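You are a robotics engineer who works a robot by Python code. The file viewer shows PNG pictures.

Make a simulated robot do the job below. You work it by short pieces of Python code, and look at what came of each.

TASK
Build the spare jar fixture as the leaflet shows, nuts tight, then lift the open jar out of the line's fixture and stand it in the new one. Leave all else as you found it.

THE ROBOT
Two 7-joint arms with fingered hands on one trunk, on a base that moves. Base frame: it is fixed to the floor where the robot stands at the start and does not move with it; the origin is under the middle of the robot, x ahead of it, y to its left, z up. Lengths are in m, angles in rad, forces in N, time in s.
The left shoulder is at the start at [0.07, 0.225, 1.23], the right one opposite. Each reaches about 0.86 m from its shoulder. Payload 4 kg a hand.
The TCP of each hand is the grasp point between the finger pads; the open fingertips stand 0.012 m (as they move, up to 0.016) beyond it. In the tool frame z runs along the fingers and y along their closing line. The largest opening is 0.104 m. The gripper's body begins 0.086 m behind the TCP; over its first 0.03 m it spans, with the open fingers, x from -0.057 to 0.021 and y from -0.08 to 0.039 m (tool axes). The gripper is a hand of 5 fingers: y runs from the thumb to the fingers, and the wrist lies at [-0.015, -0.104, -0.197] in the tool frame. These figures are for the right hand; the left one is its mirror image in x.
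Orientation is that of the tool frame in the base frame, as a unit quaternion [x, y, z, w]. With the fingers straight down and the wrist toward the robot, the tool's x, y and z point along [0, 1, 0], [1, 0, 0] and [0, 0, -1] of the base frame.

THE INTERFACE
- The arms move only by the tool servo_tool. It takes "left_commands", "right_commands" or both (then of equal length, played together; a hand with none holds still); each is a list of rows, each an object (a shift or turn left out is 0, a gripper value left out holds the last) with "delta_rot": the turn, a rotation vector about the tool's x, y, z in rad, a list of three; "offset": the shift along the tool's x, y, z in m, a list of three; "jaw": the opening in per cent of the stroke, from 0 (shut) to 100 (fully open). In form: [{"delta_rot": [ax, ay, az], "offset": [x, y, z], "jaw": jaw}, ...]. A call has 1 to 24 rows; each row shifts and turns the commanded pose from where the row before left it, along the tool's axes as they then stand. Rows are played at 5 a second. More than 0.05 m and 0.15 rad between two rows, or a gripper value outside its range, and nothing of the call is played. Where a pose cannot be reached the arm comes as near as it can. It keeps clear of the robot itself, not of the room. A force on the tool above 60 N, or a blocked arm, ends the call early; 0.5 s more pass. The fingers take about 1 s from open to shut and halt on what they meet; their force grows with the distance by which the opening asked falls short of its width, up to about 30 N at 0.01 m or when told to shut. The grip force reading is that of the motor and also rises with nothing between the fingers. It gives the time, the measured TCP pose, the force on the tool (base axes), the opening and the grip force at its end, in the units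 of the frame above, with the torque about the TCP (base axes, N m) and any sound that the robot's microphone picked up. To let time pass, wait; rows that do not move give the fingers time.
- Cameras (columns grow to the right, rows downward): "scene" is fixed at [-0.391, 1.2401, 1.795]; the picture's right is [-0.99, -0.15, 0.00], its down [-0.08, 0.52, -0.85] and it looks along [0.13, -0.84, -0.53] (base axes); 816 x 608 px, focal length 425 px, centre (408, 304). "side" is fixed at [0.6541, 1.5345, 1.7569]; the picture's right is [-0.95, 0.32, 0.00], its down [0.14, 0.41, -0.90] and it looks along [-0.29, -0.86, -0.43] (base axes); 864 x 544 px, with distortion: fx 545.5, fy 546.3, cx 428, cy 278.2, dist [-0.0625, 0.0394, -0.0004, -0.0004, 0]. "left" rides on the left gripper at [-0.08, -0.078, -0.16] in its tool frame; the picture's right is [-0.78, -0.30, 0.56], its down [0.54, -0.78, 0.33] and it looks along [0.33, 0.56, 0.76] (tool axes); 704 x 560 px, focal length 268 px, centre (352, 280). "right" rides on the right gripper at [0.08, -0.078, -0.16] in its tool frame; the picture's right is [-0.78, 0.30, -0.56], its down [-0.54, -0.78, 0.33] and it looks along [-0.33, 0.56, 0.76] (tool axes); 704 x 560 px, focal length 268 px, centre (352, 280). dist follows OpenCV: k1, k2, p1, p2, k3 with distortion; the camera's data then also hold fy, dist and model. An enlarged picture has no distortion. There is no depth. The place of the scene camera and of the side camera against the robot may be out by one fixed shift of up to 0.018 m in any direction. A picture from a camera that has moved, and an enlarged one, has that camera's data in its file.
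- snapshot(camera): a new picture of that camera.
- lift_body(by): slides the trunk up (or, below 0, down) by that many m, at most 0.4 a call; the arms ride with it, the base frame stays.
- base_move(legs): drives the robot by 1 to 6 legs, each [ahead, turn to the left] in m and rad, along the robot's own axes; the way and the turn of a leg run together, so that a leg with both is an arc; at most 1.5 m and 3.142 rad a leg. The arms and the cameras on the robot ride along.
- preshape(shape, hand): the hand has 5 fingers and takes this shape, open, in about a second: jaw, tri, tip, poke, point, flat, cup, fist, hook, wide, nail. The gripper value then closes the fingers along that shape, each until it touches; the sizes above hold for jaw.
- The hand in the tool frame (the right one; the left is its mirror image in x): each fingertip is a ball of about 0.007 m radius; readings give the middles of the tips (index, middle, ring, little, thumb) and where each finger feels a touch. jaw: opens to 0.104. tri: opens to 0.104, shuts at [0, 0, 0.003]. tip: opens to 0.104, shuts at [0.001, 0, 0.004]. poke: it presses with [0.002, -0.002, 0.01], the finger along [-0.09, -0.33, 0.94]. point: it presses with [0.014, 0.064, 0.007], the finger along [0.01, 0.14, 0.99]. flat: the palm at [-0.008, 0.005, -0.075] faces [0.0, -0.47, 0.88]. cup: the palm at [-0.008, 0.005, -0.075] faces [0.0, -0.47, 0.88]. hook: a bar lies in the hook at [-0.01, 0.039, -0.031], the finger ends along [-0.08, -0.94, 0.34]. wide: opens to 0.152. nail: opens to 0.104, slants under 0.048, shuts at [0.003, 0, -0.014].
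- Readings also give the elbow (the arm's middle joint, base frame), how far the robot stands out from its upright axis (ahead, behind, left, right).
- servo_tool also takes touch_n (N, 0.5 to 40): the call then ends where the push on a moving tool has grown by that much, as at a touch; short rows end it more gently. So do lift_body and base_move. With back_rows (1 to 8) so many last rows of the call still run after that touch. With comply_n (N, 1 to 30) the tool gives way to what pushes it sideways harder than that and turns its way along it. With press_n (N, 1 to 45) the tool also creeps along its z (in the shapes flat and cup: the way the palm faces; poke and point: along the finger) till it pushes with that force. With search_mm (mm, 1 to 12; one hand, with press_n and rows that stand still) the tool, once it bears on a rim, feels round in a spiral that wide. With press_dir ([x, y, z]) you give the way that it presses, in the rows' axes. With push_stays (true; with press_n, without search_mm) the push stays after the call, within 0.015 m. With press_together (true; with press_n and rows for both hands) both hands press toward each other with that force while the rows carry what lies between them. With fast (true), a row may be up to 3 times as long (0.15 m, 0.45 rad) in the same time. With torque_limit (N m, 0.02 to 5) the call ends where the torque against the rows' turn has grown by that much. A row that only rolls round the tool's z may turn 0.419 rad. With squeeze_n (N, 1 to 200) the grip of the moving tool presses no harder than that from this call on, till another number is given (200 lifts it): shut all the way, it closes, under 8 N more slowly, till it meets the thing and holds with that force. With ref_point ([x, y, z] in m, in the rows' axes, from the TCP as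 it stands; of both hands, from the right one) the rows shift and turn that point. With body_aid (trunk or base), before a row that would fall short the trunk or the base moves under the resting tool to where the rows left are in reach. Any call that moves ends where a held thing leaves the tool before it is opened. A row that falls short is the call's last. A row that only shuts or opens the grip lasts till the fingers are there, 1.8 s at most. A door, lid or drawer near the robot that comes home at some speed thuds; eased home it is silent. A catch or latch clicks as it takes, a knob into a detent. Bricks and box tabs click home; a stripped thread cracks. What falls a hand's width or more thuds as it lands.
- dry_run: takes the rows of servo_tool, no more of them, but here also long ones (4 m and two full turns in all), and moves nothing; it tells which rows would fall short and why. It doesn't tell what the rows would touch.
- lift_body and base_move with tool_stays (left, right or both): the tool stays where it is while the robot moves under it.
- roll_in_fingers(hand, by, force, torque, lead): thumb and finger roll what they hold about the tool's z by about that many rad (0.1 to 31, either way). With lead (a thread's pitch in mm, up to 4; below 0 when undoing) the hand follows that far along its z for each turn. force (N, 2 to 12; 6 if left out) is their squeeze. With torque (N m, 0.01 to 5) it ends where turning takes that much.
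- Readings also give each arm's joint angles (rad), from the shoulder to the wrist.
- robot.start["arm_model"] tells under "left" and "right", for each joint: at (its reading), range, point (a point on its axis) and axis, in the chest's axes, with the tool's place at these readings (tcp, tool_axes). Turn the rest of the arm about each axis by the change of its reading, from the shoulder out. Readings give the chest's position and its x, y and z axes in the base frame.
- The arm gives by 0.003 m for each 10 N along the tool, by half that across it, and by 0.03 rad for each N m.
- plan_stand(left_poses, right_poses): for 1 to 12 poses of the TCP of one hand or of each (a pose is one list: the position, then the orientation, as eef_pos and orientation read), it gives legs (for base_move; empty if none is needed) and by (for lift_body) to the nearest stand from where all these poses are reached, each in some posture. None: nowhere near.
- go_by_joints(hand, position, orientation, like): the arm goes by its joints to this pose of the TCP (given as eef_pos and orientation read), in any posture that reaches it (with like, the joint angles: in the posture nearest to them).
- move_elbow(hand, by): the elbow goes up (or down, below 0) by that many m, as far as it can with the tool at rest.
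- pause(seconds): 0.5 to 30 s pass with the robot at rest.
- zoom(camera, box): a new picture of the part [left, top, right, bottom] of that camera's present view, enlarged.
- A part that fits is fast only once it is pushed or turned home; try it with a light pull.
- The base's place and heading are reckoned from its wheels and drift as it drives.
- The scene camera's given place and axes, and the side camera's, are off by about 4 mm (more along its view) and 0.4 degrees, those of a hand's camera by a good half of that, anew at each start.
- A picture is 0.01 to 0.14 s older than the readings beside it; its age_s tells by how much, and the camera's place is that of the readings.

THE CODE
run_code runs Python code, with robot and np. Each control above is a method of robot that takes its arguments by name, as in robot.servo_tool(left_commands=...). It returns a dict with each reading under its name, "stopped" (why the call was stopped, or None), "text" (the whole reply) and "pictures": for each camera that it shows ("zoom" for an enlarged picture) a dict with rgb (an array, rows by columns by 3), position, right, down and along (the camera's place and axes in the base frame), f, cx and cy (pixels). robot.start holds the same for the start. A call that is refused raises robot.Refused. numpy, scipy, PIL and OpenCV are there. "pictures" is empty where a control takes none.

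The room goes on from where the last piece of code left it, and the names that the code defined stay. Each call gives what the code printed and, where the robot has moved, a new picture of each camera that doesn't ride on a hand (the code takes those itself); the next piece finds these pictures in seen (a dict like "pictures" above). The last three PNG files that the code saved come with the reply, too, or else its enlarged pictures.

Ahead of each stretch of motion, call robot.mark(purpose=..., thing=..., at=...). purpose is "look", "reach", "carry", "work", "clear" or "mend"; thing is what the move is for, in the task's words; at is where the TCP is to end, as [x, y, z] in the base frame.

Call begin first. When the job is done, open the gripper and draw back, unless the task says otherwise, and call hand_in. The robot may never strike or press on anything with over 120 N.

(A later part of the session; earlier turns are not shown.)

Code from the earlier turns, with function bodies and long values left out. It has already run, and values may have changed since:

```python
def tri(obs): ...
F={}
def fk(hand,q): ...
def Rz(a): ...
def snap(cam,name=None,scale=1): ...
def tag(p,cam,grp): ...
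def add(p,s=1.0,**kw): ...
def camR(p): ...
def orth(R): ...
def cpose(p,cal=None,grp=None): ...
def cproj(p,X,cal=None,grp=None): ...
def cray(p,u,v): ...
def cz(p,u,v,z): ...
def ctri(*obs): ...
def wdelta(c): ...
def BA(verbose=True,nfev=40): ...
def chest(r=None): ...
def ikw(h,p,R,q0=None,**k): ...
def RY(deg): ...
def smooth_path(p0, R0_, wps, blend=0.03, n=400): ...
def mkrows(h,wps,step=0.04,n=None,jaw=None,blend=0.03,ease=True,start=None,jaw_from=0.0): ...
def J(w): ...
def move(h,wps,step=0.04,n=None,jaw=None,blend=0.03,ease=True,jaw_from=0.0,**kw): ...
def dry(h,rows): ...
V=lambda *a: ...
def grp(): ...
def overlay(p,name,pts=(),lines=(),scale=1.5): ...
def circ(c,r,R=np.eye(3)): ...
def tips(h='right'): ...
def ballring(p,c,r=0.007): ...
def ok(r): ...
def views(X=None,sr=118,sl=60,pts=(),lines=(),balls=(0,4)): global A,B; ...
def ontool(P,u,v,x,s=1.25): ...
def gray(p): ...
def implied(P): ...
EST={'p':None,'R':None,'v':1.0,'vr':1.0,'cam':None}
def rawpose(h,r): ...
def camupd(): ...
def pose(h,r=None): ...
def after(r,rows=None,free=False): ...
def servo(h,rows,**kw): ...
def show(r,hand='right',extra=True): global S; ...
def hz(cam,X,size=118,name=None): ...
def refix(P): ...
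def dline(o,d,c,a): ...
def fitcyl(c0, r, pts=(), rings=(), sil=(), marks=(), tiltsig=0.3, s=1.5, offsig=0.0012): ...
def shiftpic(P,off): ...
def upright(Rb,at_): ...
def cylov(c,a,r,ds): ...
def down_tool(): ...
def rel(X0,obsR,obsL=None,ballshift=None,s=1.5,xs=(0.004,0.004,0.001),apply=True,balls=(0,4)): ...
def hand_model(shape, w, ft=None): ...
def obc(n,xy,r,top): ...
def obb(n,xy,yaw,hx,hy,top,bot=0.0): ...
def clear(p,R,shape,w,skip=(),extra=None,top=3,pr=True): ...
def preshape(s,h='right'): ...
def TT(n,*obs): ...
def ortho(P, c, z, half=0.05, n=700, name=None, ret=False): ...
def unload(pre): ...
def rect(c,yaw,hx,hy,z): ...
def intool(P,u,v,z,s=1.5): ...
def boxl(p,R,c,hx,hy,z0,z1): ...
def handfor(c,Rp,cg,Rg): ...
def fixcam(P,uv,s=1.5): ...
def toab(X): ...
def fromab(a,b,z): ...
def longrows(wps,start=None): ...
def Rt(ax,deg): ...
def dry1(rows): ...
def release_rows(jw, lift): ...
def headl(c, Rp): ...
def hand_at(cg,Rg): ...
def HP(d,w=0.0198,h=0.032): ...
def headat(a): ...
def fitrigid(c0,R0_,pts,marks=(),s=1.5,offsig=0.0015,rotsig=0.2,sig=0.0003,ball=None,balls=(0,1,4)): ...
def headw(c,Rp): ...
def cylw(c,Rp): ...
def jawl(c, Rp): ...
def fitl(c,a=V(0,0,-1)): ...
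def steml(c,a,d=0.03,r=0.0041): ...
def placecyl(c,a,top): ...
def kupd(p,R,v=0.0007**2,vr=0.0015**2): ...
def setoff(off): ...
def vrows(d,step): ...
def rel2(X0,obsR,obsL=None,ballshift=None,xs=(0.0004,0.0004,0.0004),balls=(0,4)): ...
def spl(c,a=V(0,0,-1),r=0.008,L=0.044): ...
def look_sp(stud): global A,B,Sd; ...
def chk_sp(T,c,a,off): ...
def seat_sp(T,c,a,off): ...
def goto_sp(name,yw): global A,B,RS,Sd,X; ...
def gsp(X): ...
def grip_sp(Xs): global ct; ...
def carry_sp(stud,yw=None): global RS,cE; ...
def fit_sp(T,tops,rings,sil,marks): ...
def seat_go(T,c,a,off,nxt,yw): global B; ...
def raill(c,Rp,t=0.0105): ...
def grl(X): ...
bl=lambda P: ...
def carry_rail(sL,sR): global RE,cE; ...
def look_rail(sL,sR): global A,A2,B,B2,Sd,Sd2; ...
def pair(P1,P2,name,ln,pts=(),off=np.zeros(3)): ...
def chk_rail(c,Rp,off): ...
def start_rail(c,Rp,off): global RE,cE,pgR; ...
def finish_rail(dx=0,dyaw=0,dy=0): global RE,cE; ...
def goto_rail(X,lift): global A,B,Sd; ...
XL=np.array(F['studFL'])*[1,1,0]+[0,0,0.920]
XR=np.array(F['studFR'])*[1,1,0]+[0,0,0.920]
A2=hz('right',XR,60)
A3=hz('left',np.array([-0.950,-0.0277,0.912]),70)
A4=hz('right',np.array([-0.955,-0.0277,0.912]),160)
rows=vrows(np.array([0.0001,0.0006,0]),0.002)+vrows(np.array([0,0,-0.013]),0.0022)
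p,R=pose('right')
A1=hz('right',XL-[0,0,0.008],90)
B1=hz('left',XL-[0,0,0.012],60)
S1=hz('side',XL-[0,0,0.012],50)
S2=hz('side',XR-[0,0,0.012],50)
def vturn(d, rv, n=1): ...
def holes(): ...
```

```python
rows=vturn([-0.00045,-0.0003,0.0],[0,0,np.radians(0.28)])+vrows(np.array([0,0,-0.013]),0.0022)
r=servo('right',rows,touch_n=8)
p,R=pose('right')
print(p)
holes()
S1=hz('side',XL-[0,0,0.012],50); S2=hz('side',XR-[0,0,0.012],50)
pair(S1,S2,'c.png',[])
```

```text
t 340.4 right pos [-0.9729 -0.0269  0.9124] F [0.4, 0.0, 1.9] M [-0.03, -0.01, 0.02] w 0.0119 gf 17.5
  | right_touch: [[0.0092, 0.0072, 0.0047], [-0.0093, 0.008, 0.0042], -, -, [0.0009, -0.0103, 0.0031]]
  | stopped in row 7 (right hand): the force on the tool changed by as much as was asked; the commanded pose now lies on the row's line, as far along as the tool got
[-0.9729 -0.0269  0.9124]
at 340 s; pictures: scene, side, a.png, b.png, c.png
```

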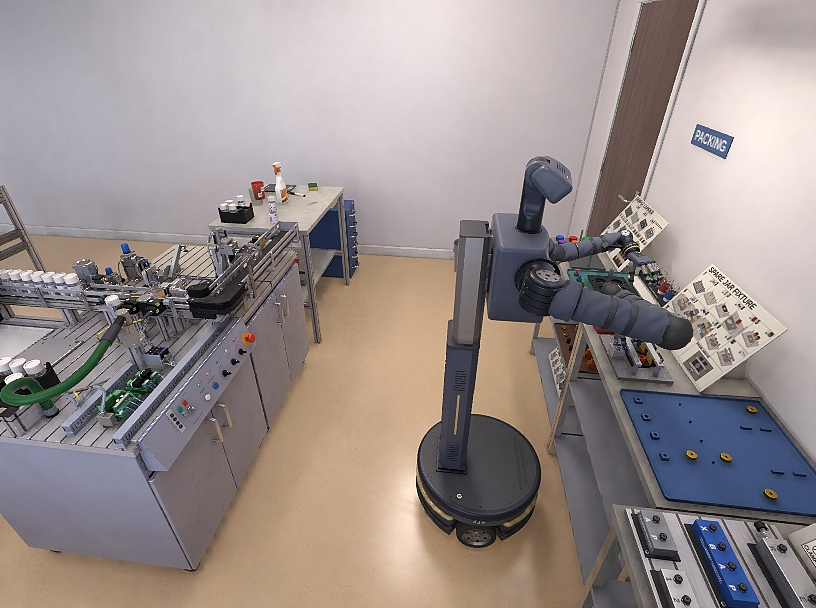

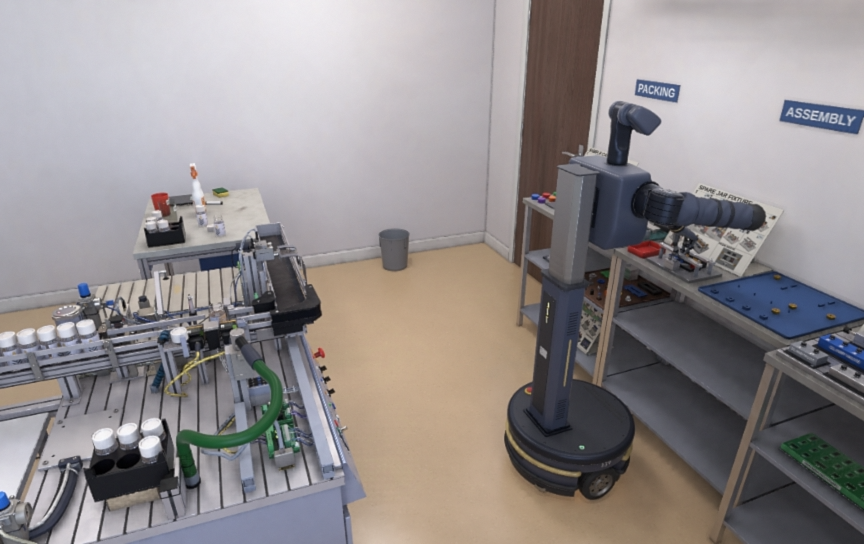

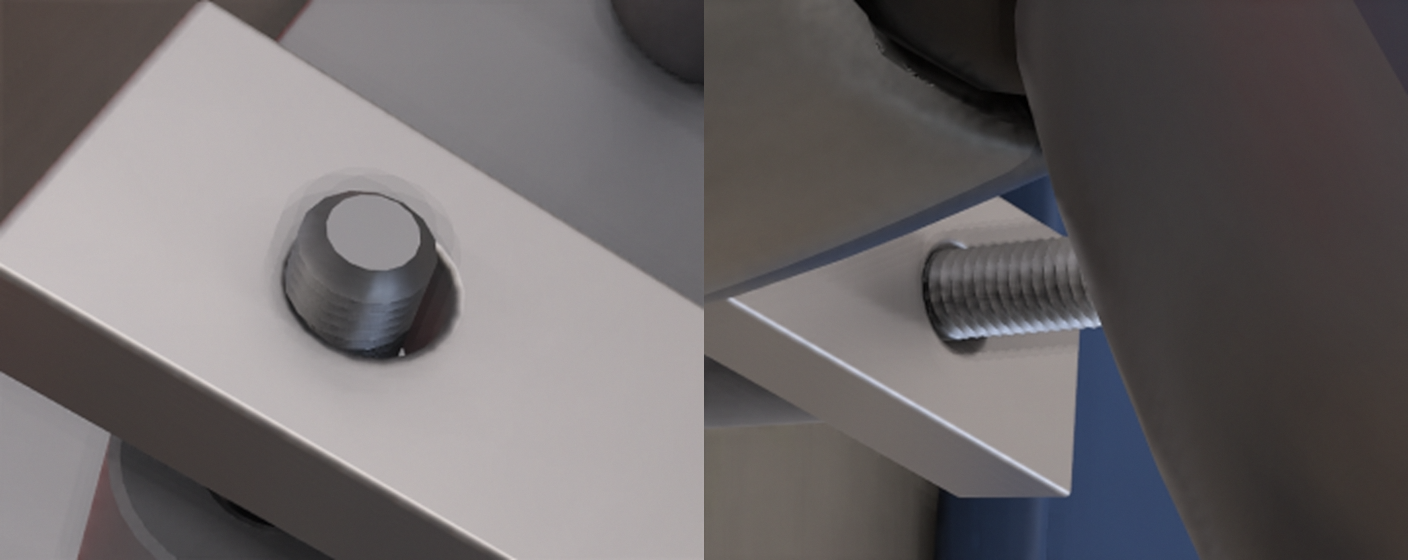

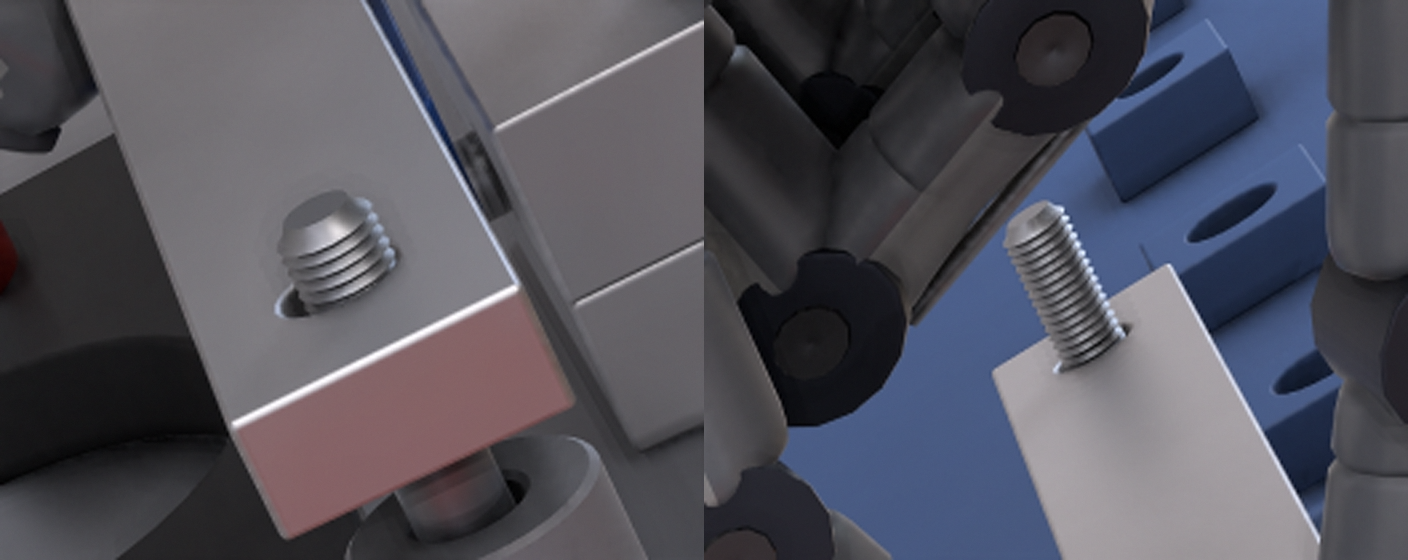

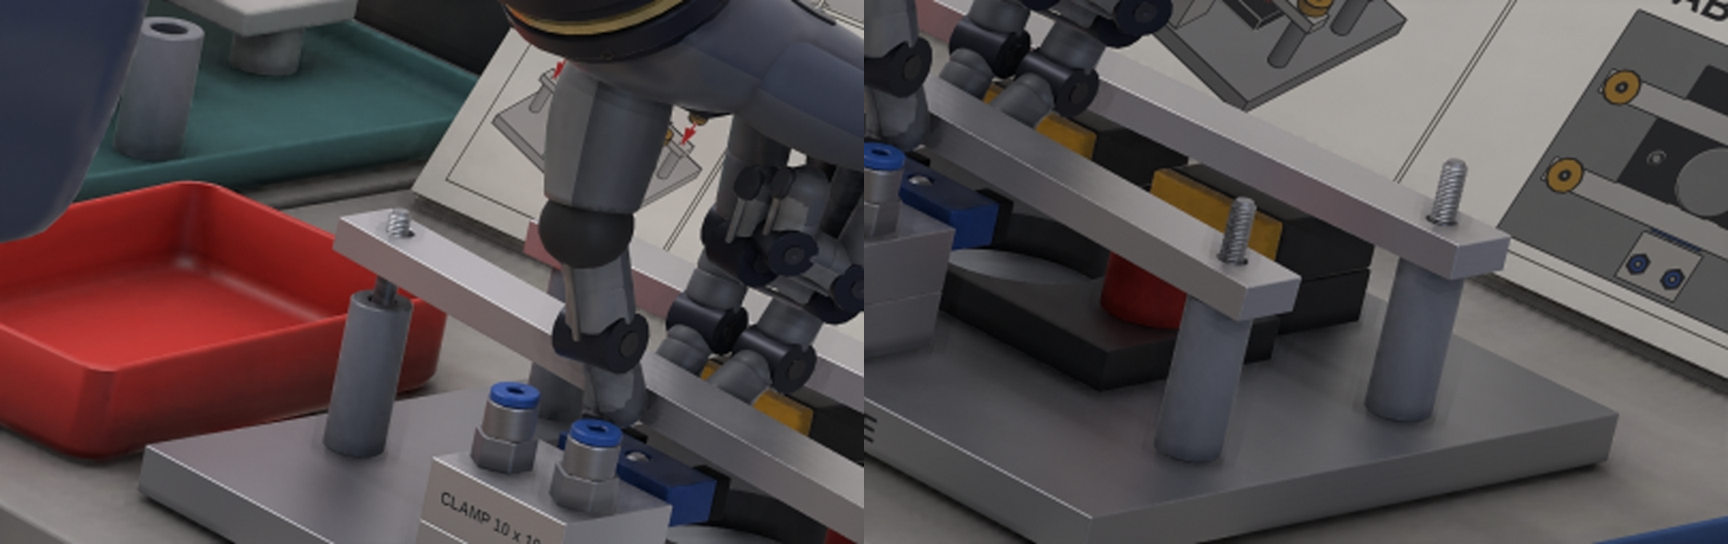

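```python
robot.mark(purpose='work',thing='front rail',at=[-0.9726,-0.0277,0.908])
rows=vturn([0.00035,-0.0008,0.0],[0,0,np.radians(0.2)])
r=servo('right',rows)
holes()
```

```text
t 340.7 right pos [-0.9728 -0.0273  0.9124] F [-0.2, 0.1, 1.8] M [-0.05, -0.02, -0.01] w 0.0119 gf 18.4
  | right_touch: [[0.0093, 0.0072, 0.0042], [-0.0083, 0.0078, 0.0039], -, -, [0.001, -0.0108, 0.0033]]
at 341 s; pictures: scene, side, a.png, b.png
```

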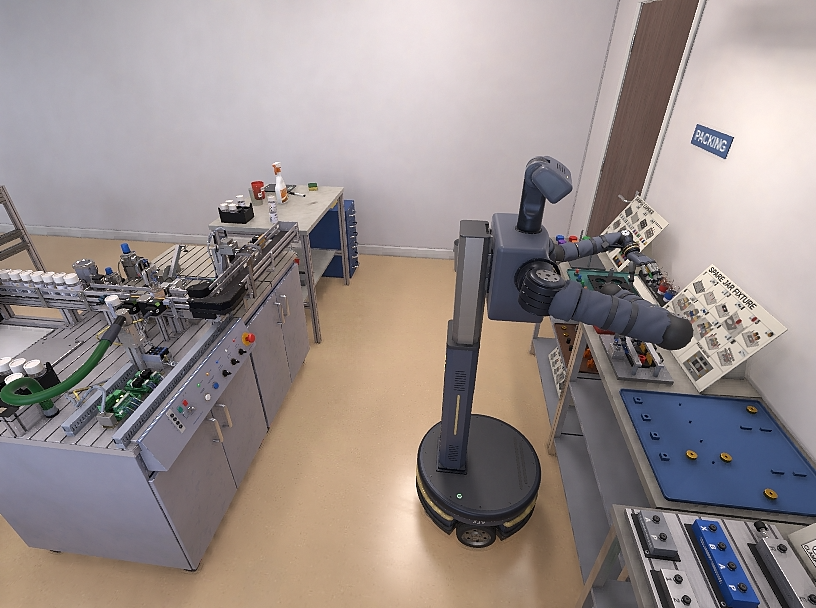

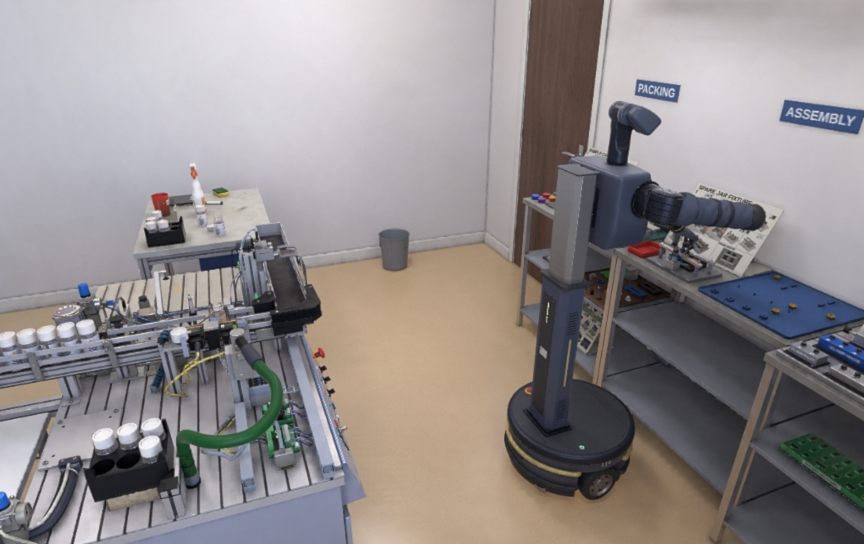

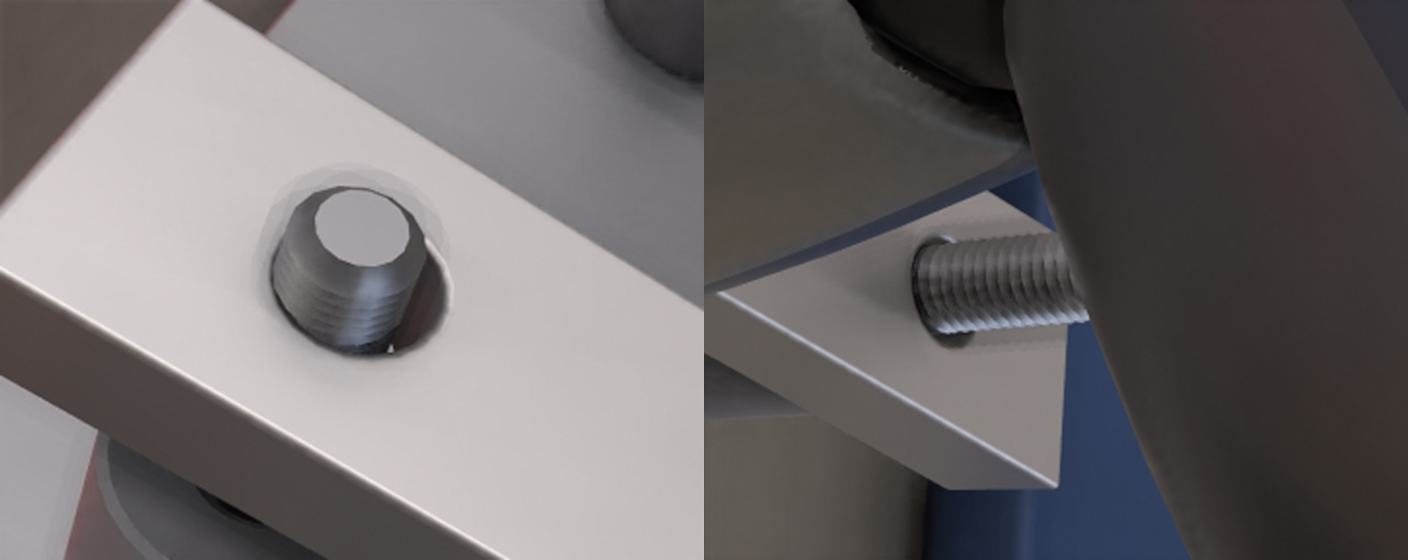

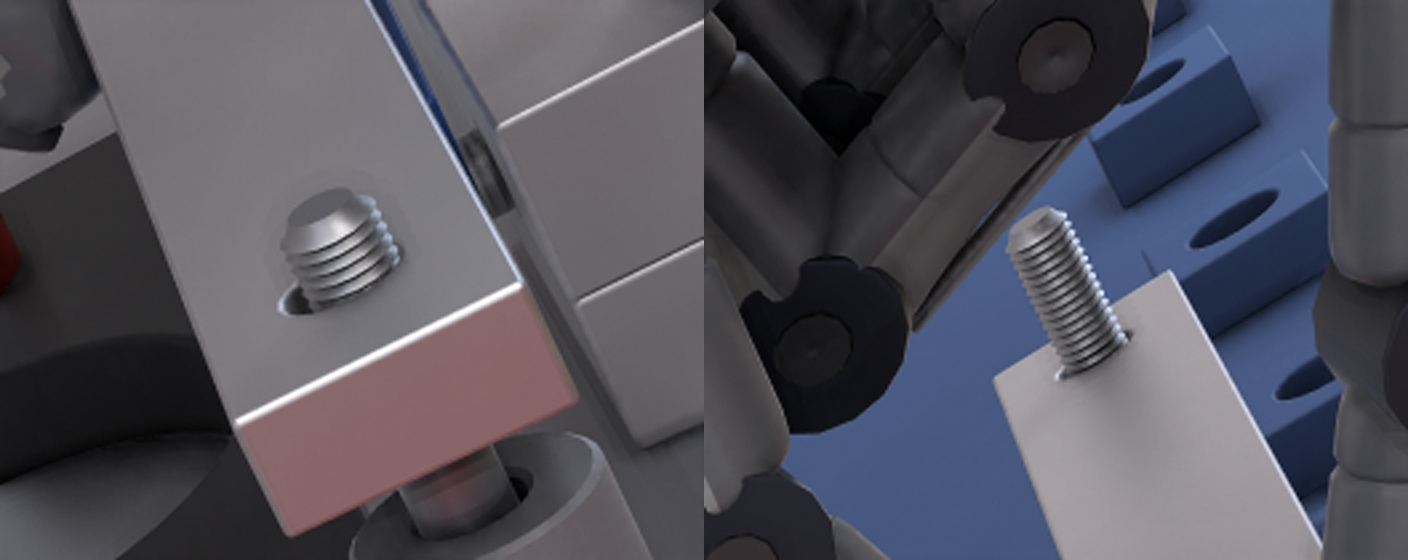

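```python
rows=vturn([0.0007,-0.0009,0.0003],[0,0,np.radians(0.4)])+[{'offset':[0,0,0]}]+vrows(np.array([0,0,-0.008]),0.002)
r=servo('right',rows,touch_n=8)
holes()
S1=hz('side',XL-[0,0,0.012],50); S2=hz('side',XR-[0,0,0.012],50)
pair(S1,S2,'c.png',[])
```

```text
t 342.2 right pos [-0.972  -0.0281  0.9063] F [-0.2, 0.4, 5.0] M [0.02, 0.0, -0.04] w 0.0118 gf 18.1
  | right_touch: [[0.009, 0.0059, 0.0039], [-0.009, 0.0077, 0.0036], -, -, [-0.0003, -0.0097, 0.0027]]
at 342 s; pictures: scene, side, a.png, b.png, c.png
```

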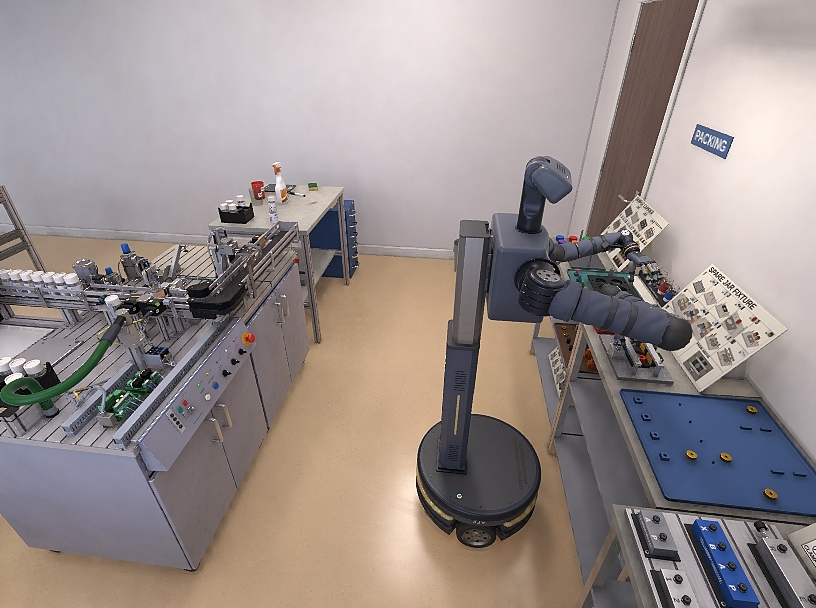

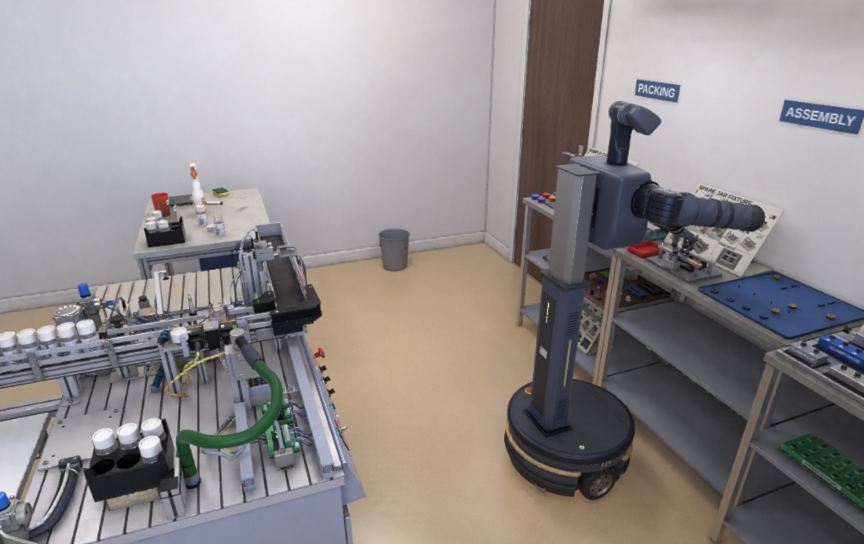

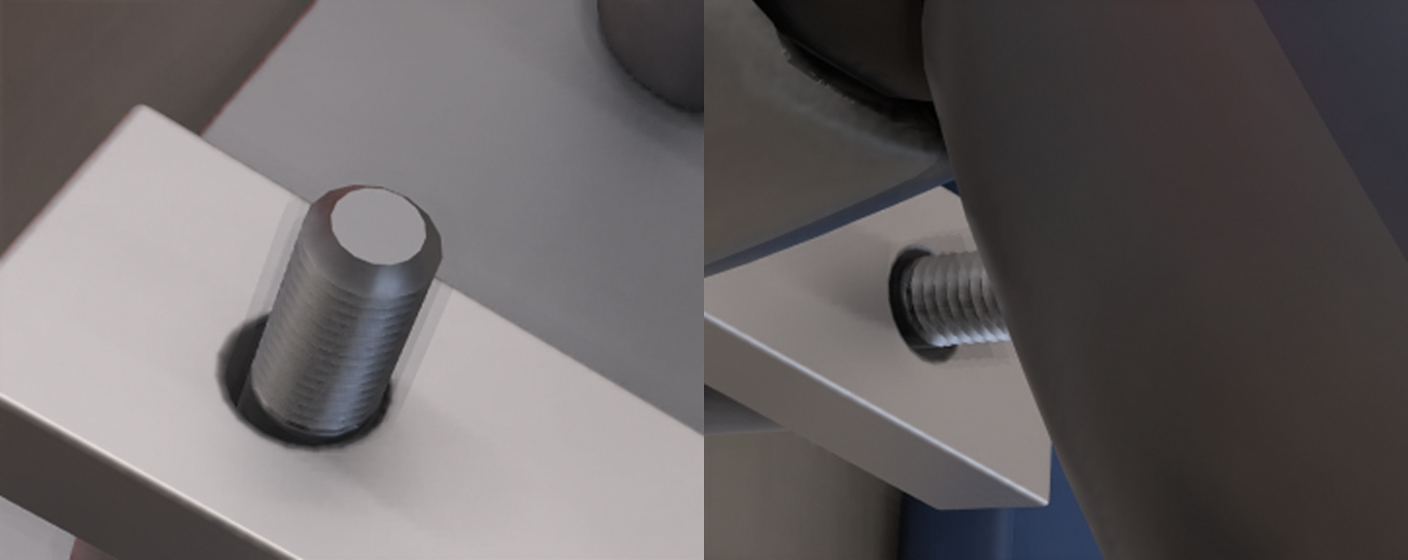

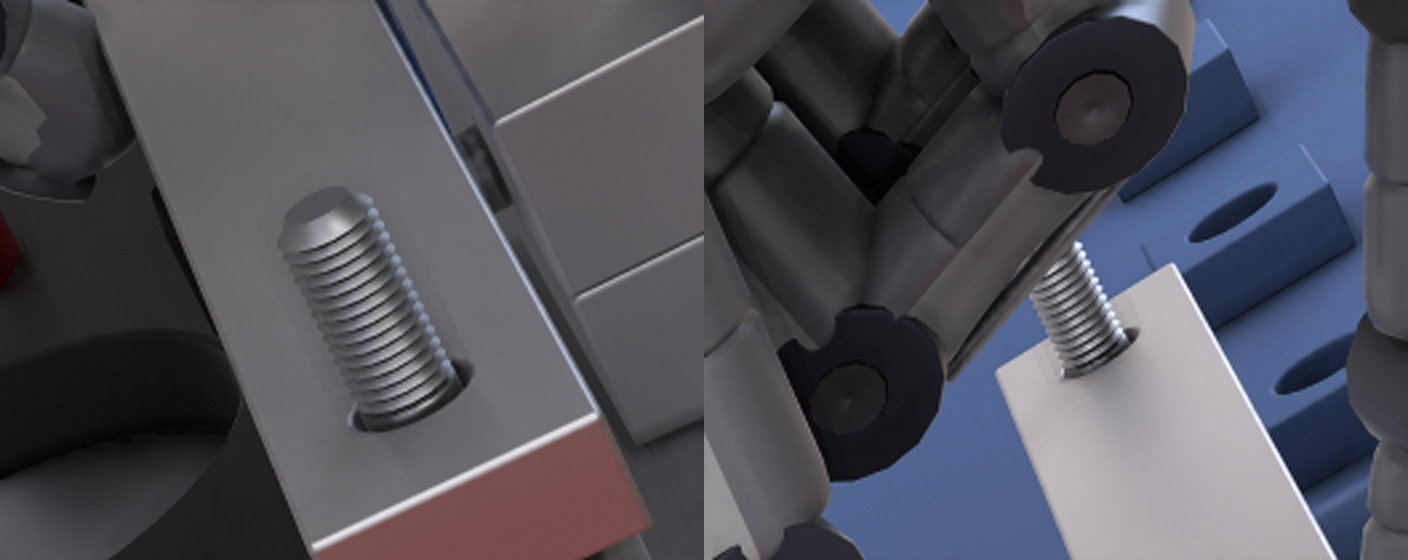

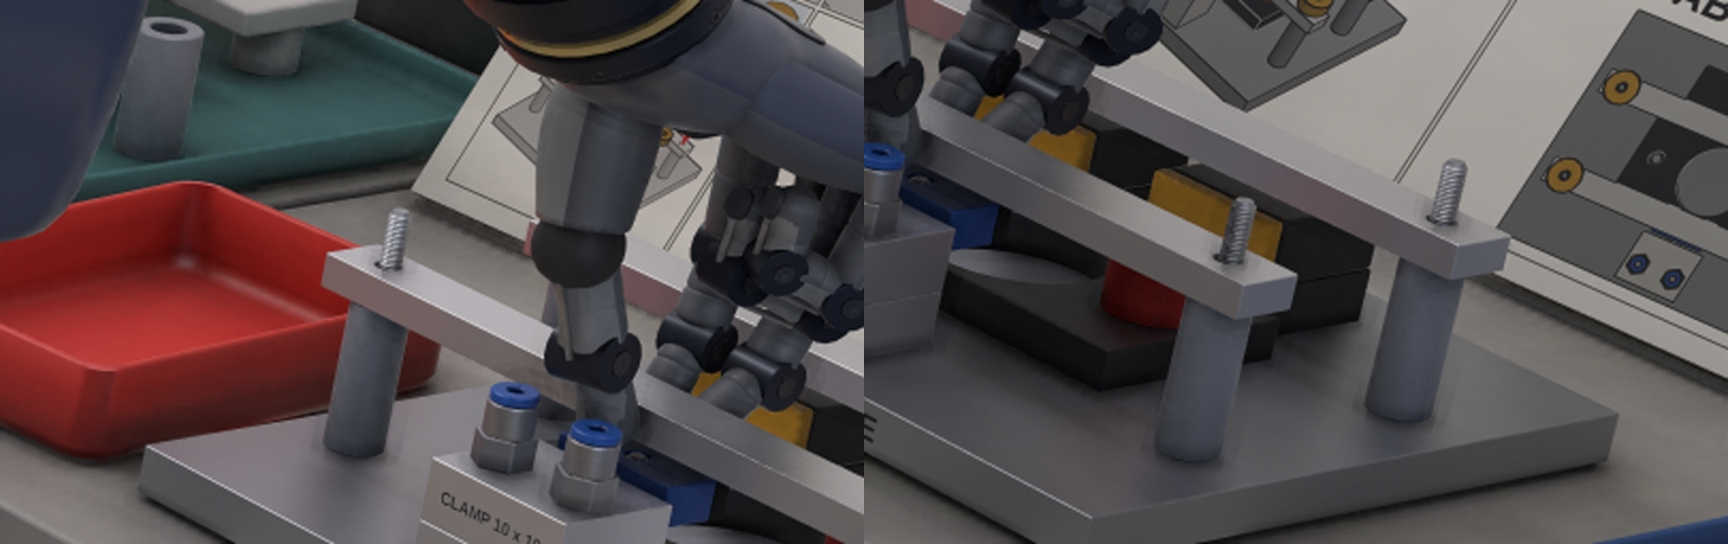

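```python
N1=hz('scene',np.array(F['nut1']),40); N2=hz('side',np.array(F['nut1']),40)
overlay(N1,'a.png',[np.array(F['nut1'])]); overlay(N2,'b.png',[np.array(F['nut1'])])
L=hz('side',np.array([-1.2,-0.05,0.93]),130); overlay(L,'c.png')
print(EST.keys(), EST['bias'])
```

```text
dict_keys(['p', 'R', 'v', 'vr', 'cam', 'bias']) [-0.0007  0.0003  0.0002]
at 342 s; pictures: a.png, b.png, c.png
```

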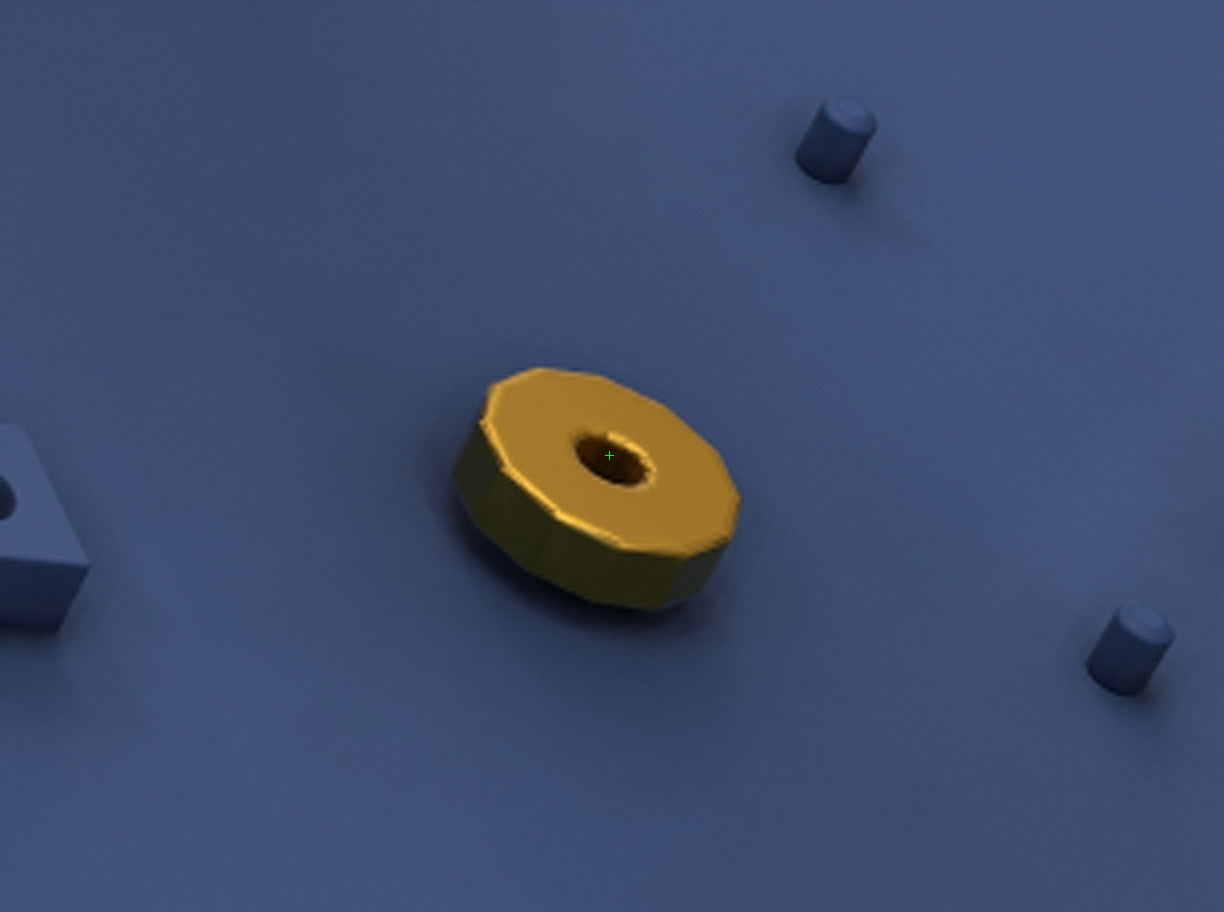

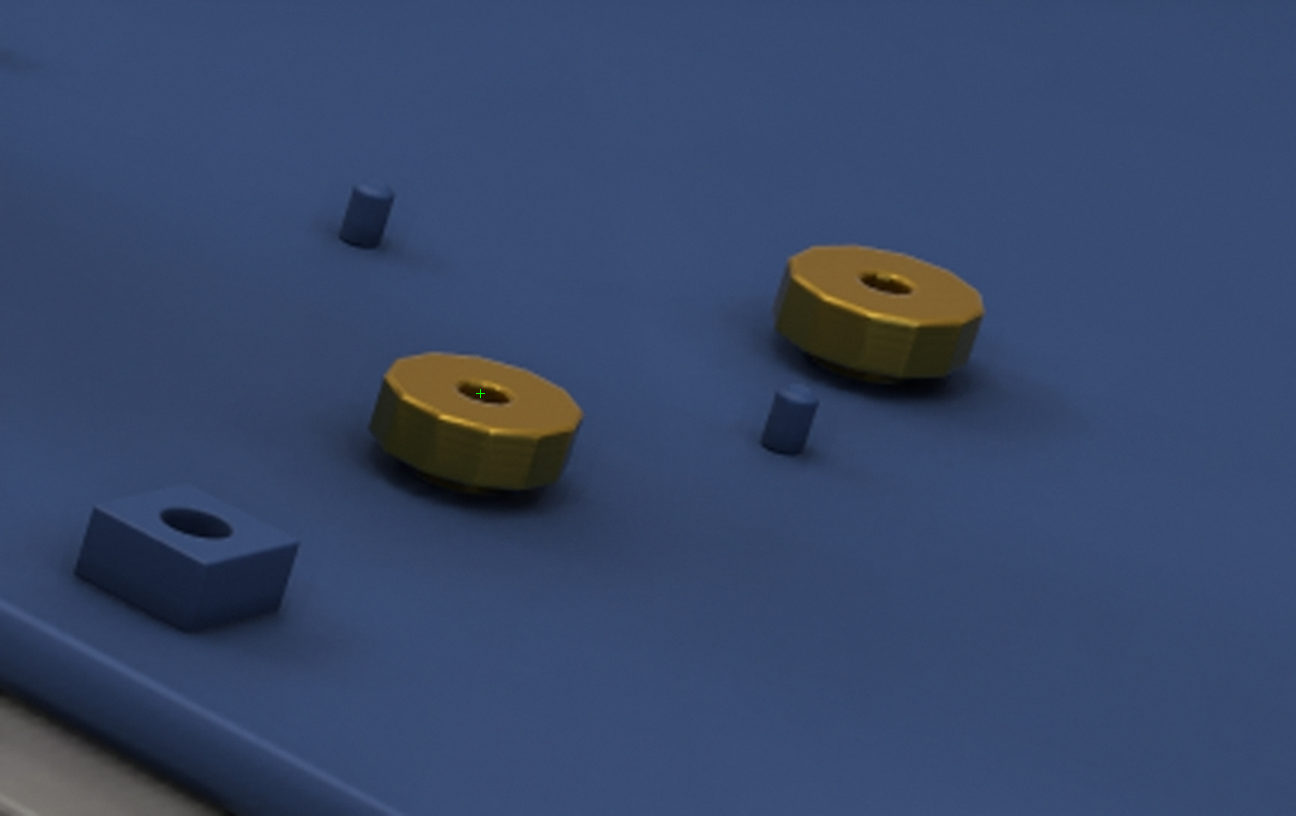

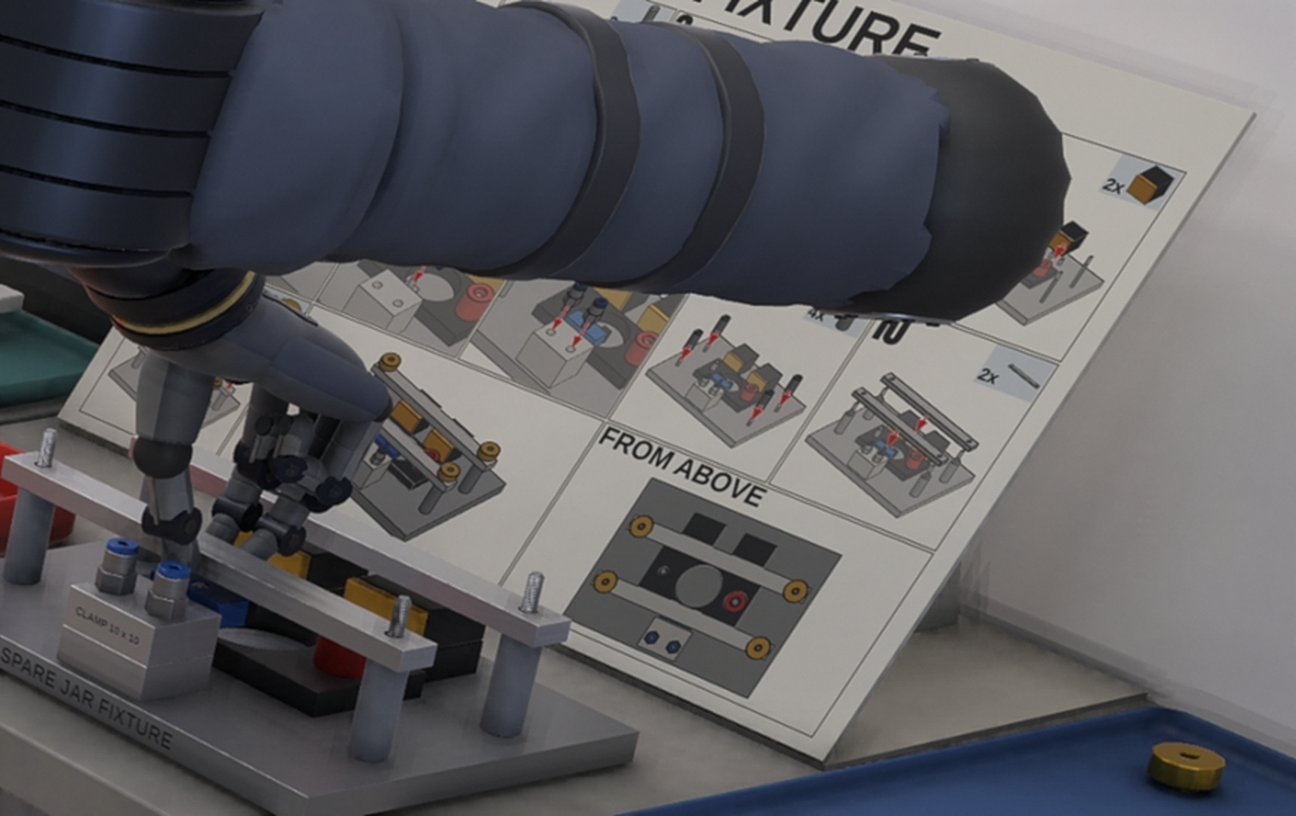

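```python
from scipy.optimize import least_squares
import cv2
vs=[(537,368),(599,376),(662,405),(717,452),(741,499),(730,538),(686,556),(622,548),(557,517),(503,470),(479,421),(491,386)]
W=np.array([cz(N1,u/1.5,v/1.5,0.8588) for u,v in vs]); c=W.mean(0)
print(c, np.round(np.linalg.norm(W-c,axis=1)*1000,1), np.round(np.degrees(np.arctan2(*(W-c)[:,[1,0]].T))%30,1))
def nutverts(c,yaw,Rn=0.0137,T=0.009,Rm=np.eye(3),ch=0.0005):
    a=np.radians(yaw+30*np.arange(12))
    ring=np.c_[np.cos(a),np.sin(a),0*a]
    return np.vstack([c+(ring*Rn+[0,0,-ch])@Rm.T, c+(ring*Rn+[0,0,-T+ch])@Rm.T, c+(ring*(Rn-ch))@Rm.T, c+(ring*(Rn-ch)+[0,0,-T])@Rm.T])
def nutedge(P,X,rad=0.03):
    im=cv2.GaussianBlur(P['rgb'].astype(np.float32),(0,0),1.0)
    s=(im[...,0]-im[...,2])/(im[...,0]+im[...,2]+10)
    m=(s>-0.08).astype(np.uint8)
    n,lab=cv2.connectedComponents(m)
    u,v=cproj(P,np.array(X)+[0.008,0,0])[:2]
    m=(lab==lab[int(v),int(u)]).astype(np.uint8)
    cs,_=cv2.findContours(m,cv2.RETR_EXTERNAL,cv2.CHAIN_APPROX_NONE)
    return max(cs,key=len)[:,0,:].astype(float)
def hulld(P,Vs,E):
    uv=np.array([cproj(P,x)[:2] for x in Vs]).astype(np.float32)
    h=cv2.convexHull(uv)[:,0,:].astype(float)
    d=np.roll(h,-1,0)-h; n=np.c_[d[:,1],-d[:,0]]; n/=np.linalg.norm(n,axis=1)[:,None]+1e-12
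    sg=np.sign(np.mean(np.sum((h-h.mean(0))*n,1)))
    return np.max(sg*((E[:,None,:]-h[None])*n[None]).sum(2),axis=1)
NUT={}
for k in ['nut1','nut2','nut3','nut4']:
    X=np.array(F[k]); Ps=[hz('scene',X,24),hz('side',X,24)]
    try:
        Es=[nutedge(P,X)[::6] for P in Ps]
    except Exception as e:
        print(k,e); continue
    best=None
    for y0 in (0,10,20):
        def res(q):
            Vs=nutverts(X+q[:3]*1e-3,q[3],q[4]*1e-3,q[5]*1e-3)
            return np.concatenate([hulld(P,Vs,E) for P,E in zip(Ps,Es)]+[[q[2]*5]])
        o=least_squares(res,[0,0,0,y0,13.7,9],loss='cauchy',f_scale=2,diff_step=None,x_scale=[1,1,1,5,1,1],jac=lambda q:np.array([(res(q+e*0.05)-res(q-e*0.05))/0.1 for e in np.eye(6)]).T)
        if best is None or o.cost<best.cost: best=o
    q=best.x; print(k,np.round(X+q[:3]*1e-3,4),'yaw',round(q[3]%30,1),'R',q[4].round(2),'T',q[5].round(2),'cost',round(best.cost/len(best.fun),2))
    NUT[k]=(X+q[:3]*1e-3,q[3]%30)
print(RY(0),RY(-15))
```

```text
[-1.0237  0.3914  0.8588] [12.7 12.8 12.7 12.8 12.8 12.8 12.8 12.8 12.7 12.8 12.9 12.8] [12.2 12.6 14.1 12.9 13.8 13.3 12.8 12.9 13.9 13.  12.6 14.3]
nut1 [-1.0237  0.3913  0.8597] yaw 13.5 R 12.62 T 10.84 cost 0.53
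nut2 [-1.1118  0.388   0.8599] yaw 26.3 R 12.59 T 10.82 cost 0.53
nut3 [-1.2768  0.1922  0.8601] yaw 25.0 R 12.55 T 10.88 cost 0.6
nut4 [-1.1662  0.4902  0.8601] yaw 23.3 R 12.65 T 10.67 cost 0.6
[[-0. -1.  0.]
 [-1.  0.  0.]
 [ 0.  0. -1.]] [[-0.2588 -0.9659  0.    ]
 [-0.9659  0.2588  0.    ]
 [ 0.      0.     -1.    ]]
at 342 s; pictures: 1120_zoom.png, 1122_zoom.png, 1124_zoom.png
```

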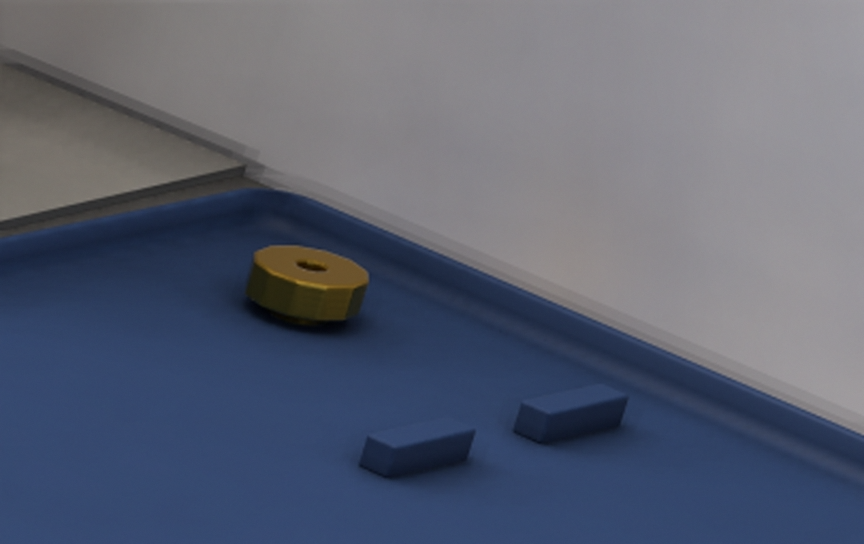

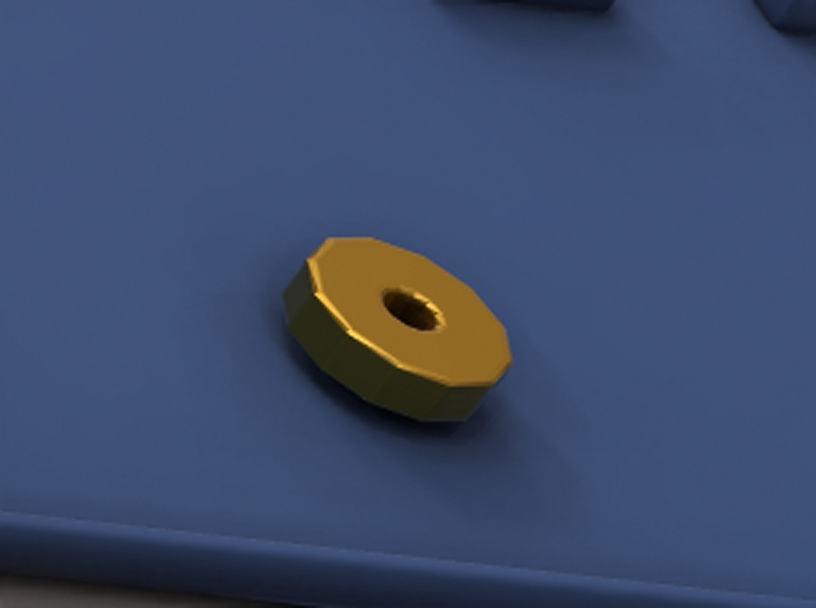

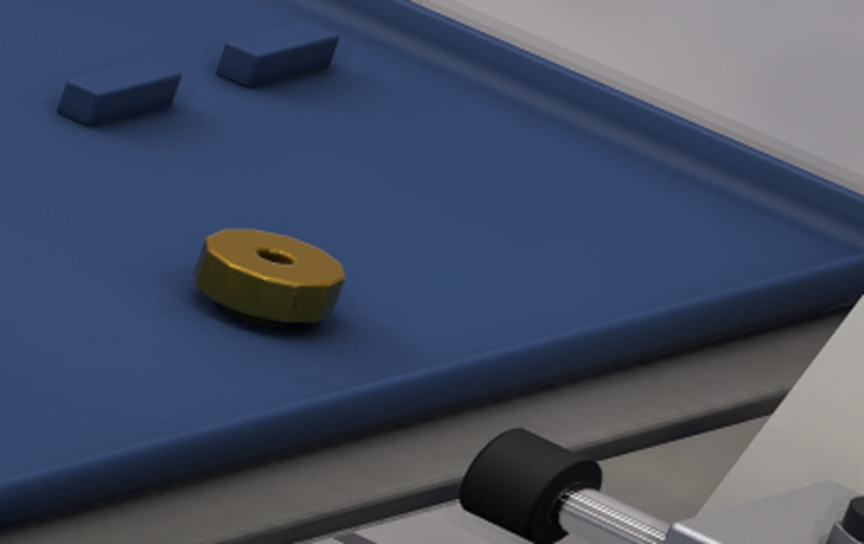

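```python
robot.mark(purpose='clear',thing='front rail',at=[-0.972,-0.028,0.965])
rows=release_rows(0.026,0.002)+vrows(np.array([0,0,0.012]),0.006)+vrows(np.array([0,0,0.045]),0.023)
r=servo('right',rows)
EST['bias']=EST['bias']*0.5
NUTC={k:np.array([*(0.5*(NUT[k][0][:2]+np.array(F[k])[:2])),0.8590]) for k in NUT}
c=NUTC['nut1']; Rn=RY(-1.7)
PC=np.array([0.001,-0.0015,0.0])
def nut_tcp(c,R,ztcp): 
    q=c-R@PC; q[2]=ztcp; return q
g=nut_tcp(c,Rn,0.880)
robot.mark(purpose='reach',thing='thumb nut',at=[float(g[0]),float(g[1]),0.8595])
r=preshape('tip')
wps=[(np.array([-0.985,0.14,0.965]),Rn),(np.array([g[0],g[1]-0.02,0.93]),Rn),(g,Rn)]
rows=mkrows('right',wps,jaw=J(0.040))
print(len(rows)); dry('right',rows)
S1=hz('side',np.array([-1.0,-0.03,0.90]),70); overlay(S1,'a.png')
B=hz('left',np.array([-1.0,-0.06,0.90]),130); overlay(B,'b.png')
```

```text
t 344.6 right pos [-0.9717 -0.0286  0.9639] F [0.4, 0.7, 0.3] M [0.0, -0.01, 0.0] w 0.0268 gf 0.0
t 345.5 right pos [-0.9717 -0.0289  0.9631] F [0.6, -0.1, 0.6] M [-0.02, 0.02, 0.04] w 0.0982 gf 0.2
[[0.0022, 0.0582, 0.0028], [-0.0094, -0.0028, -0.0451], [-0.0254, -0.0071, -0.0557], [-0.0365, -0.0087, -0.061], [0.0011, -0.0587, 0.0021]]
14
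every row is in reach
right fingertips at the last pose, as now bent (base frame): [[-1.082, 0.392, 0.879], [-1.021, 0.402, 0.927], [-1.016, 0.417, 0.937], [-1.014, 0.428, 0.943], [-0.965, 0.389, 0.88]]
at 346 s; pictures: scene, side, a.png, b.png
```

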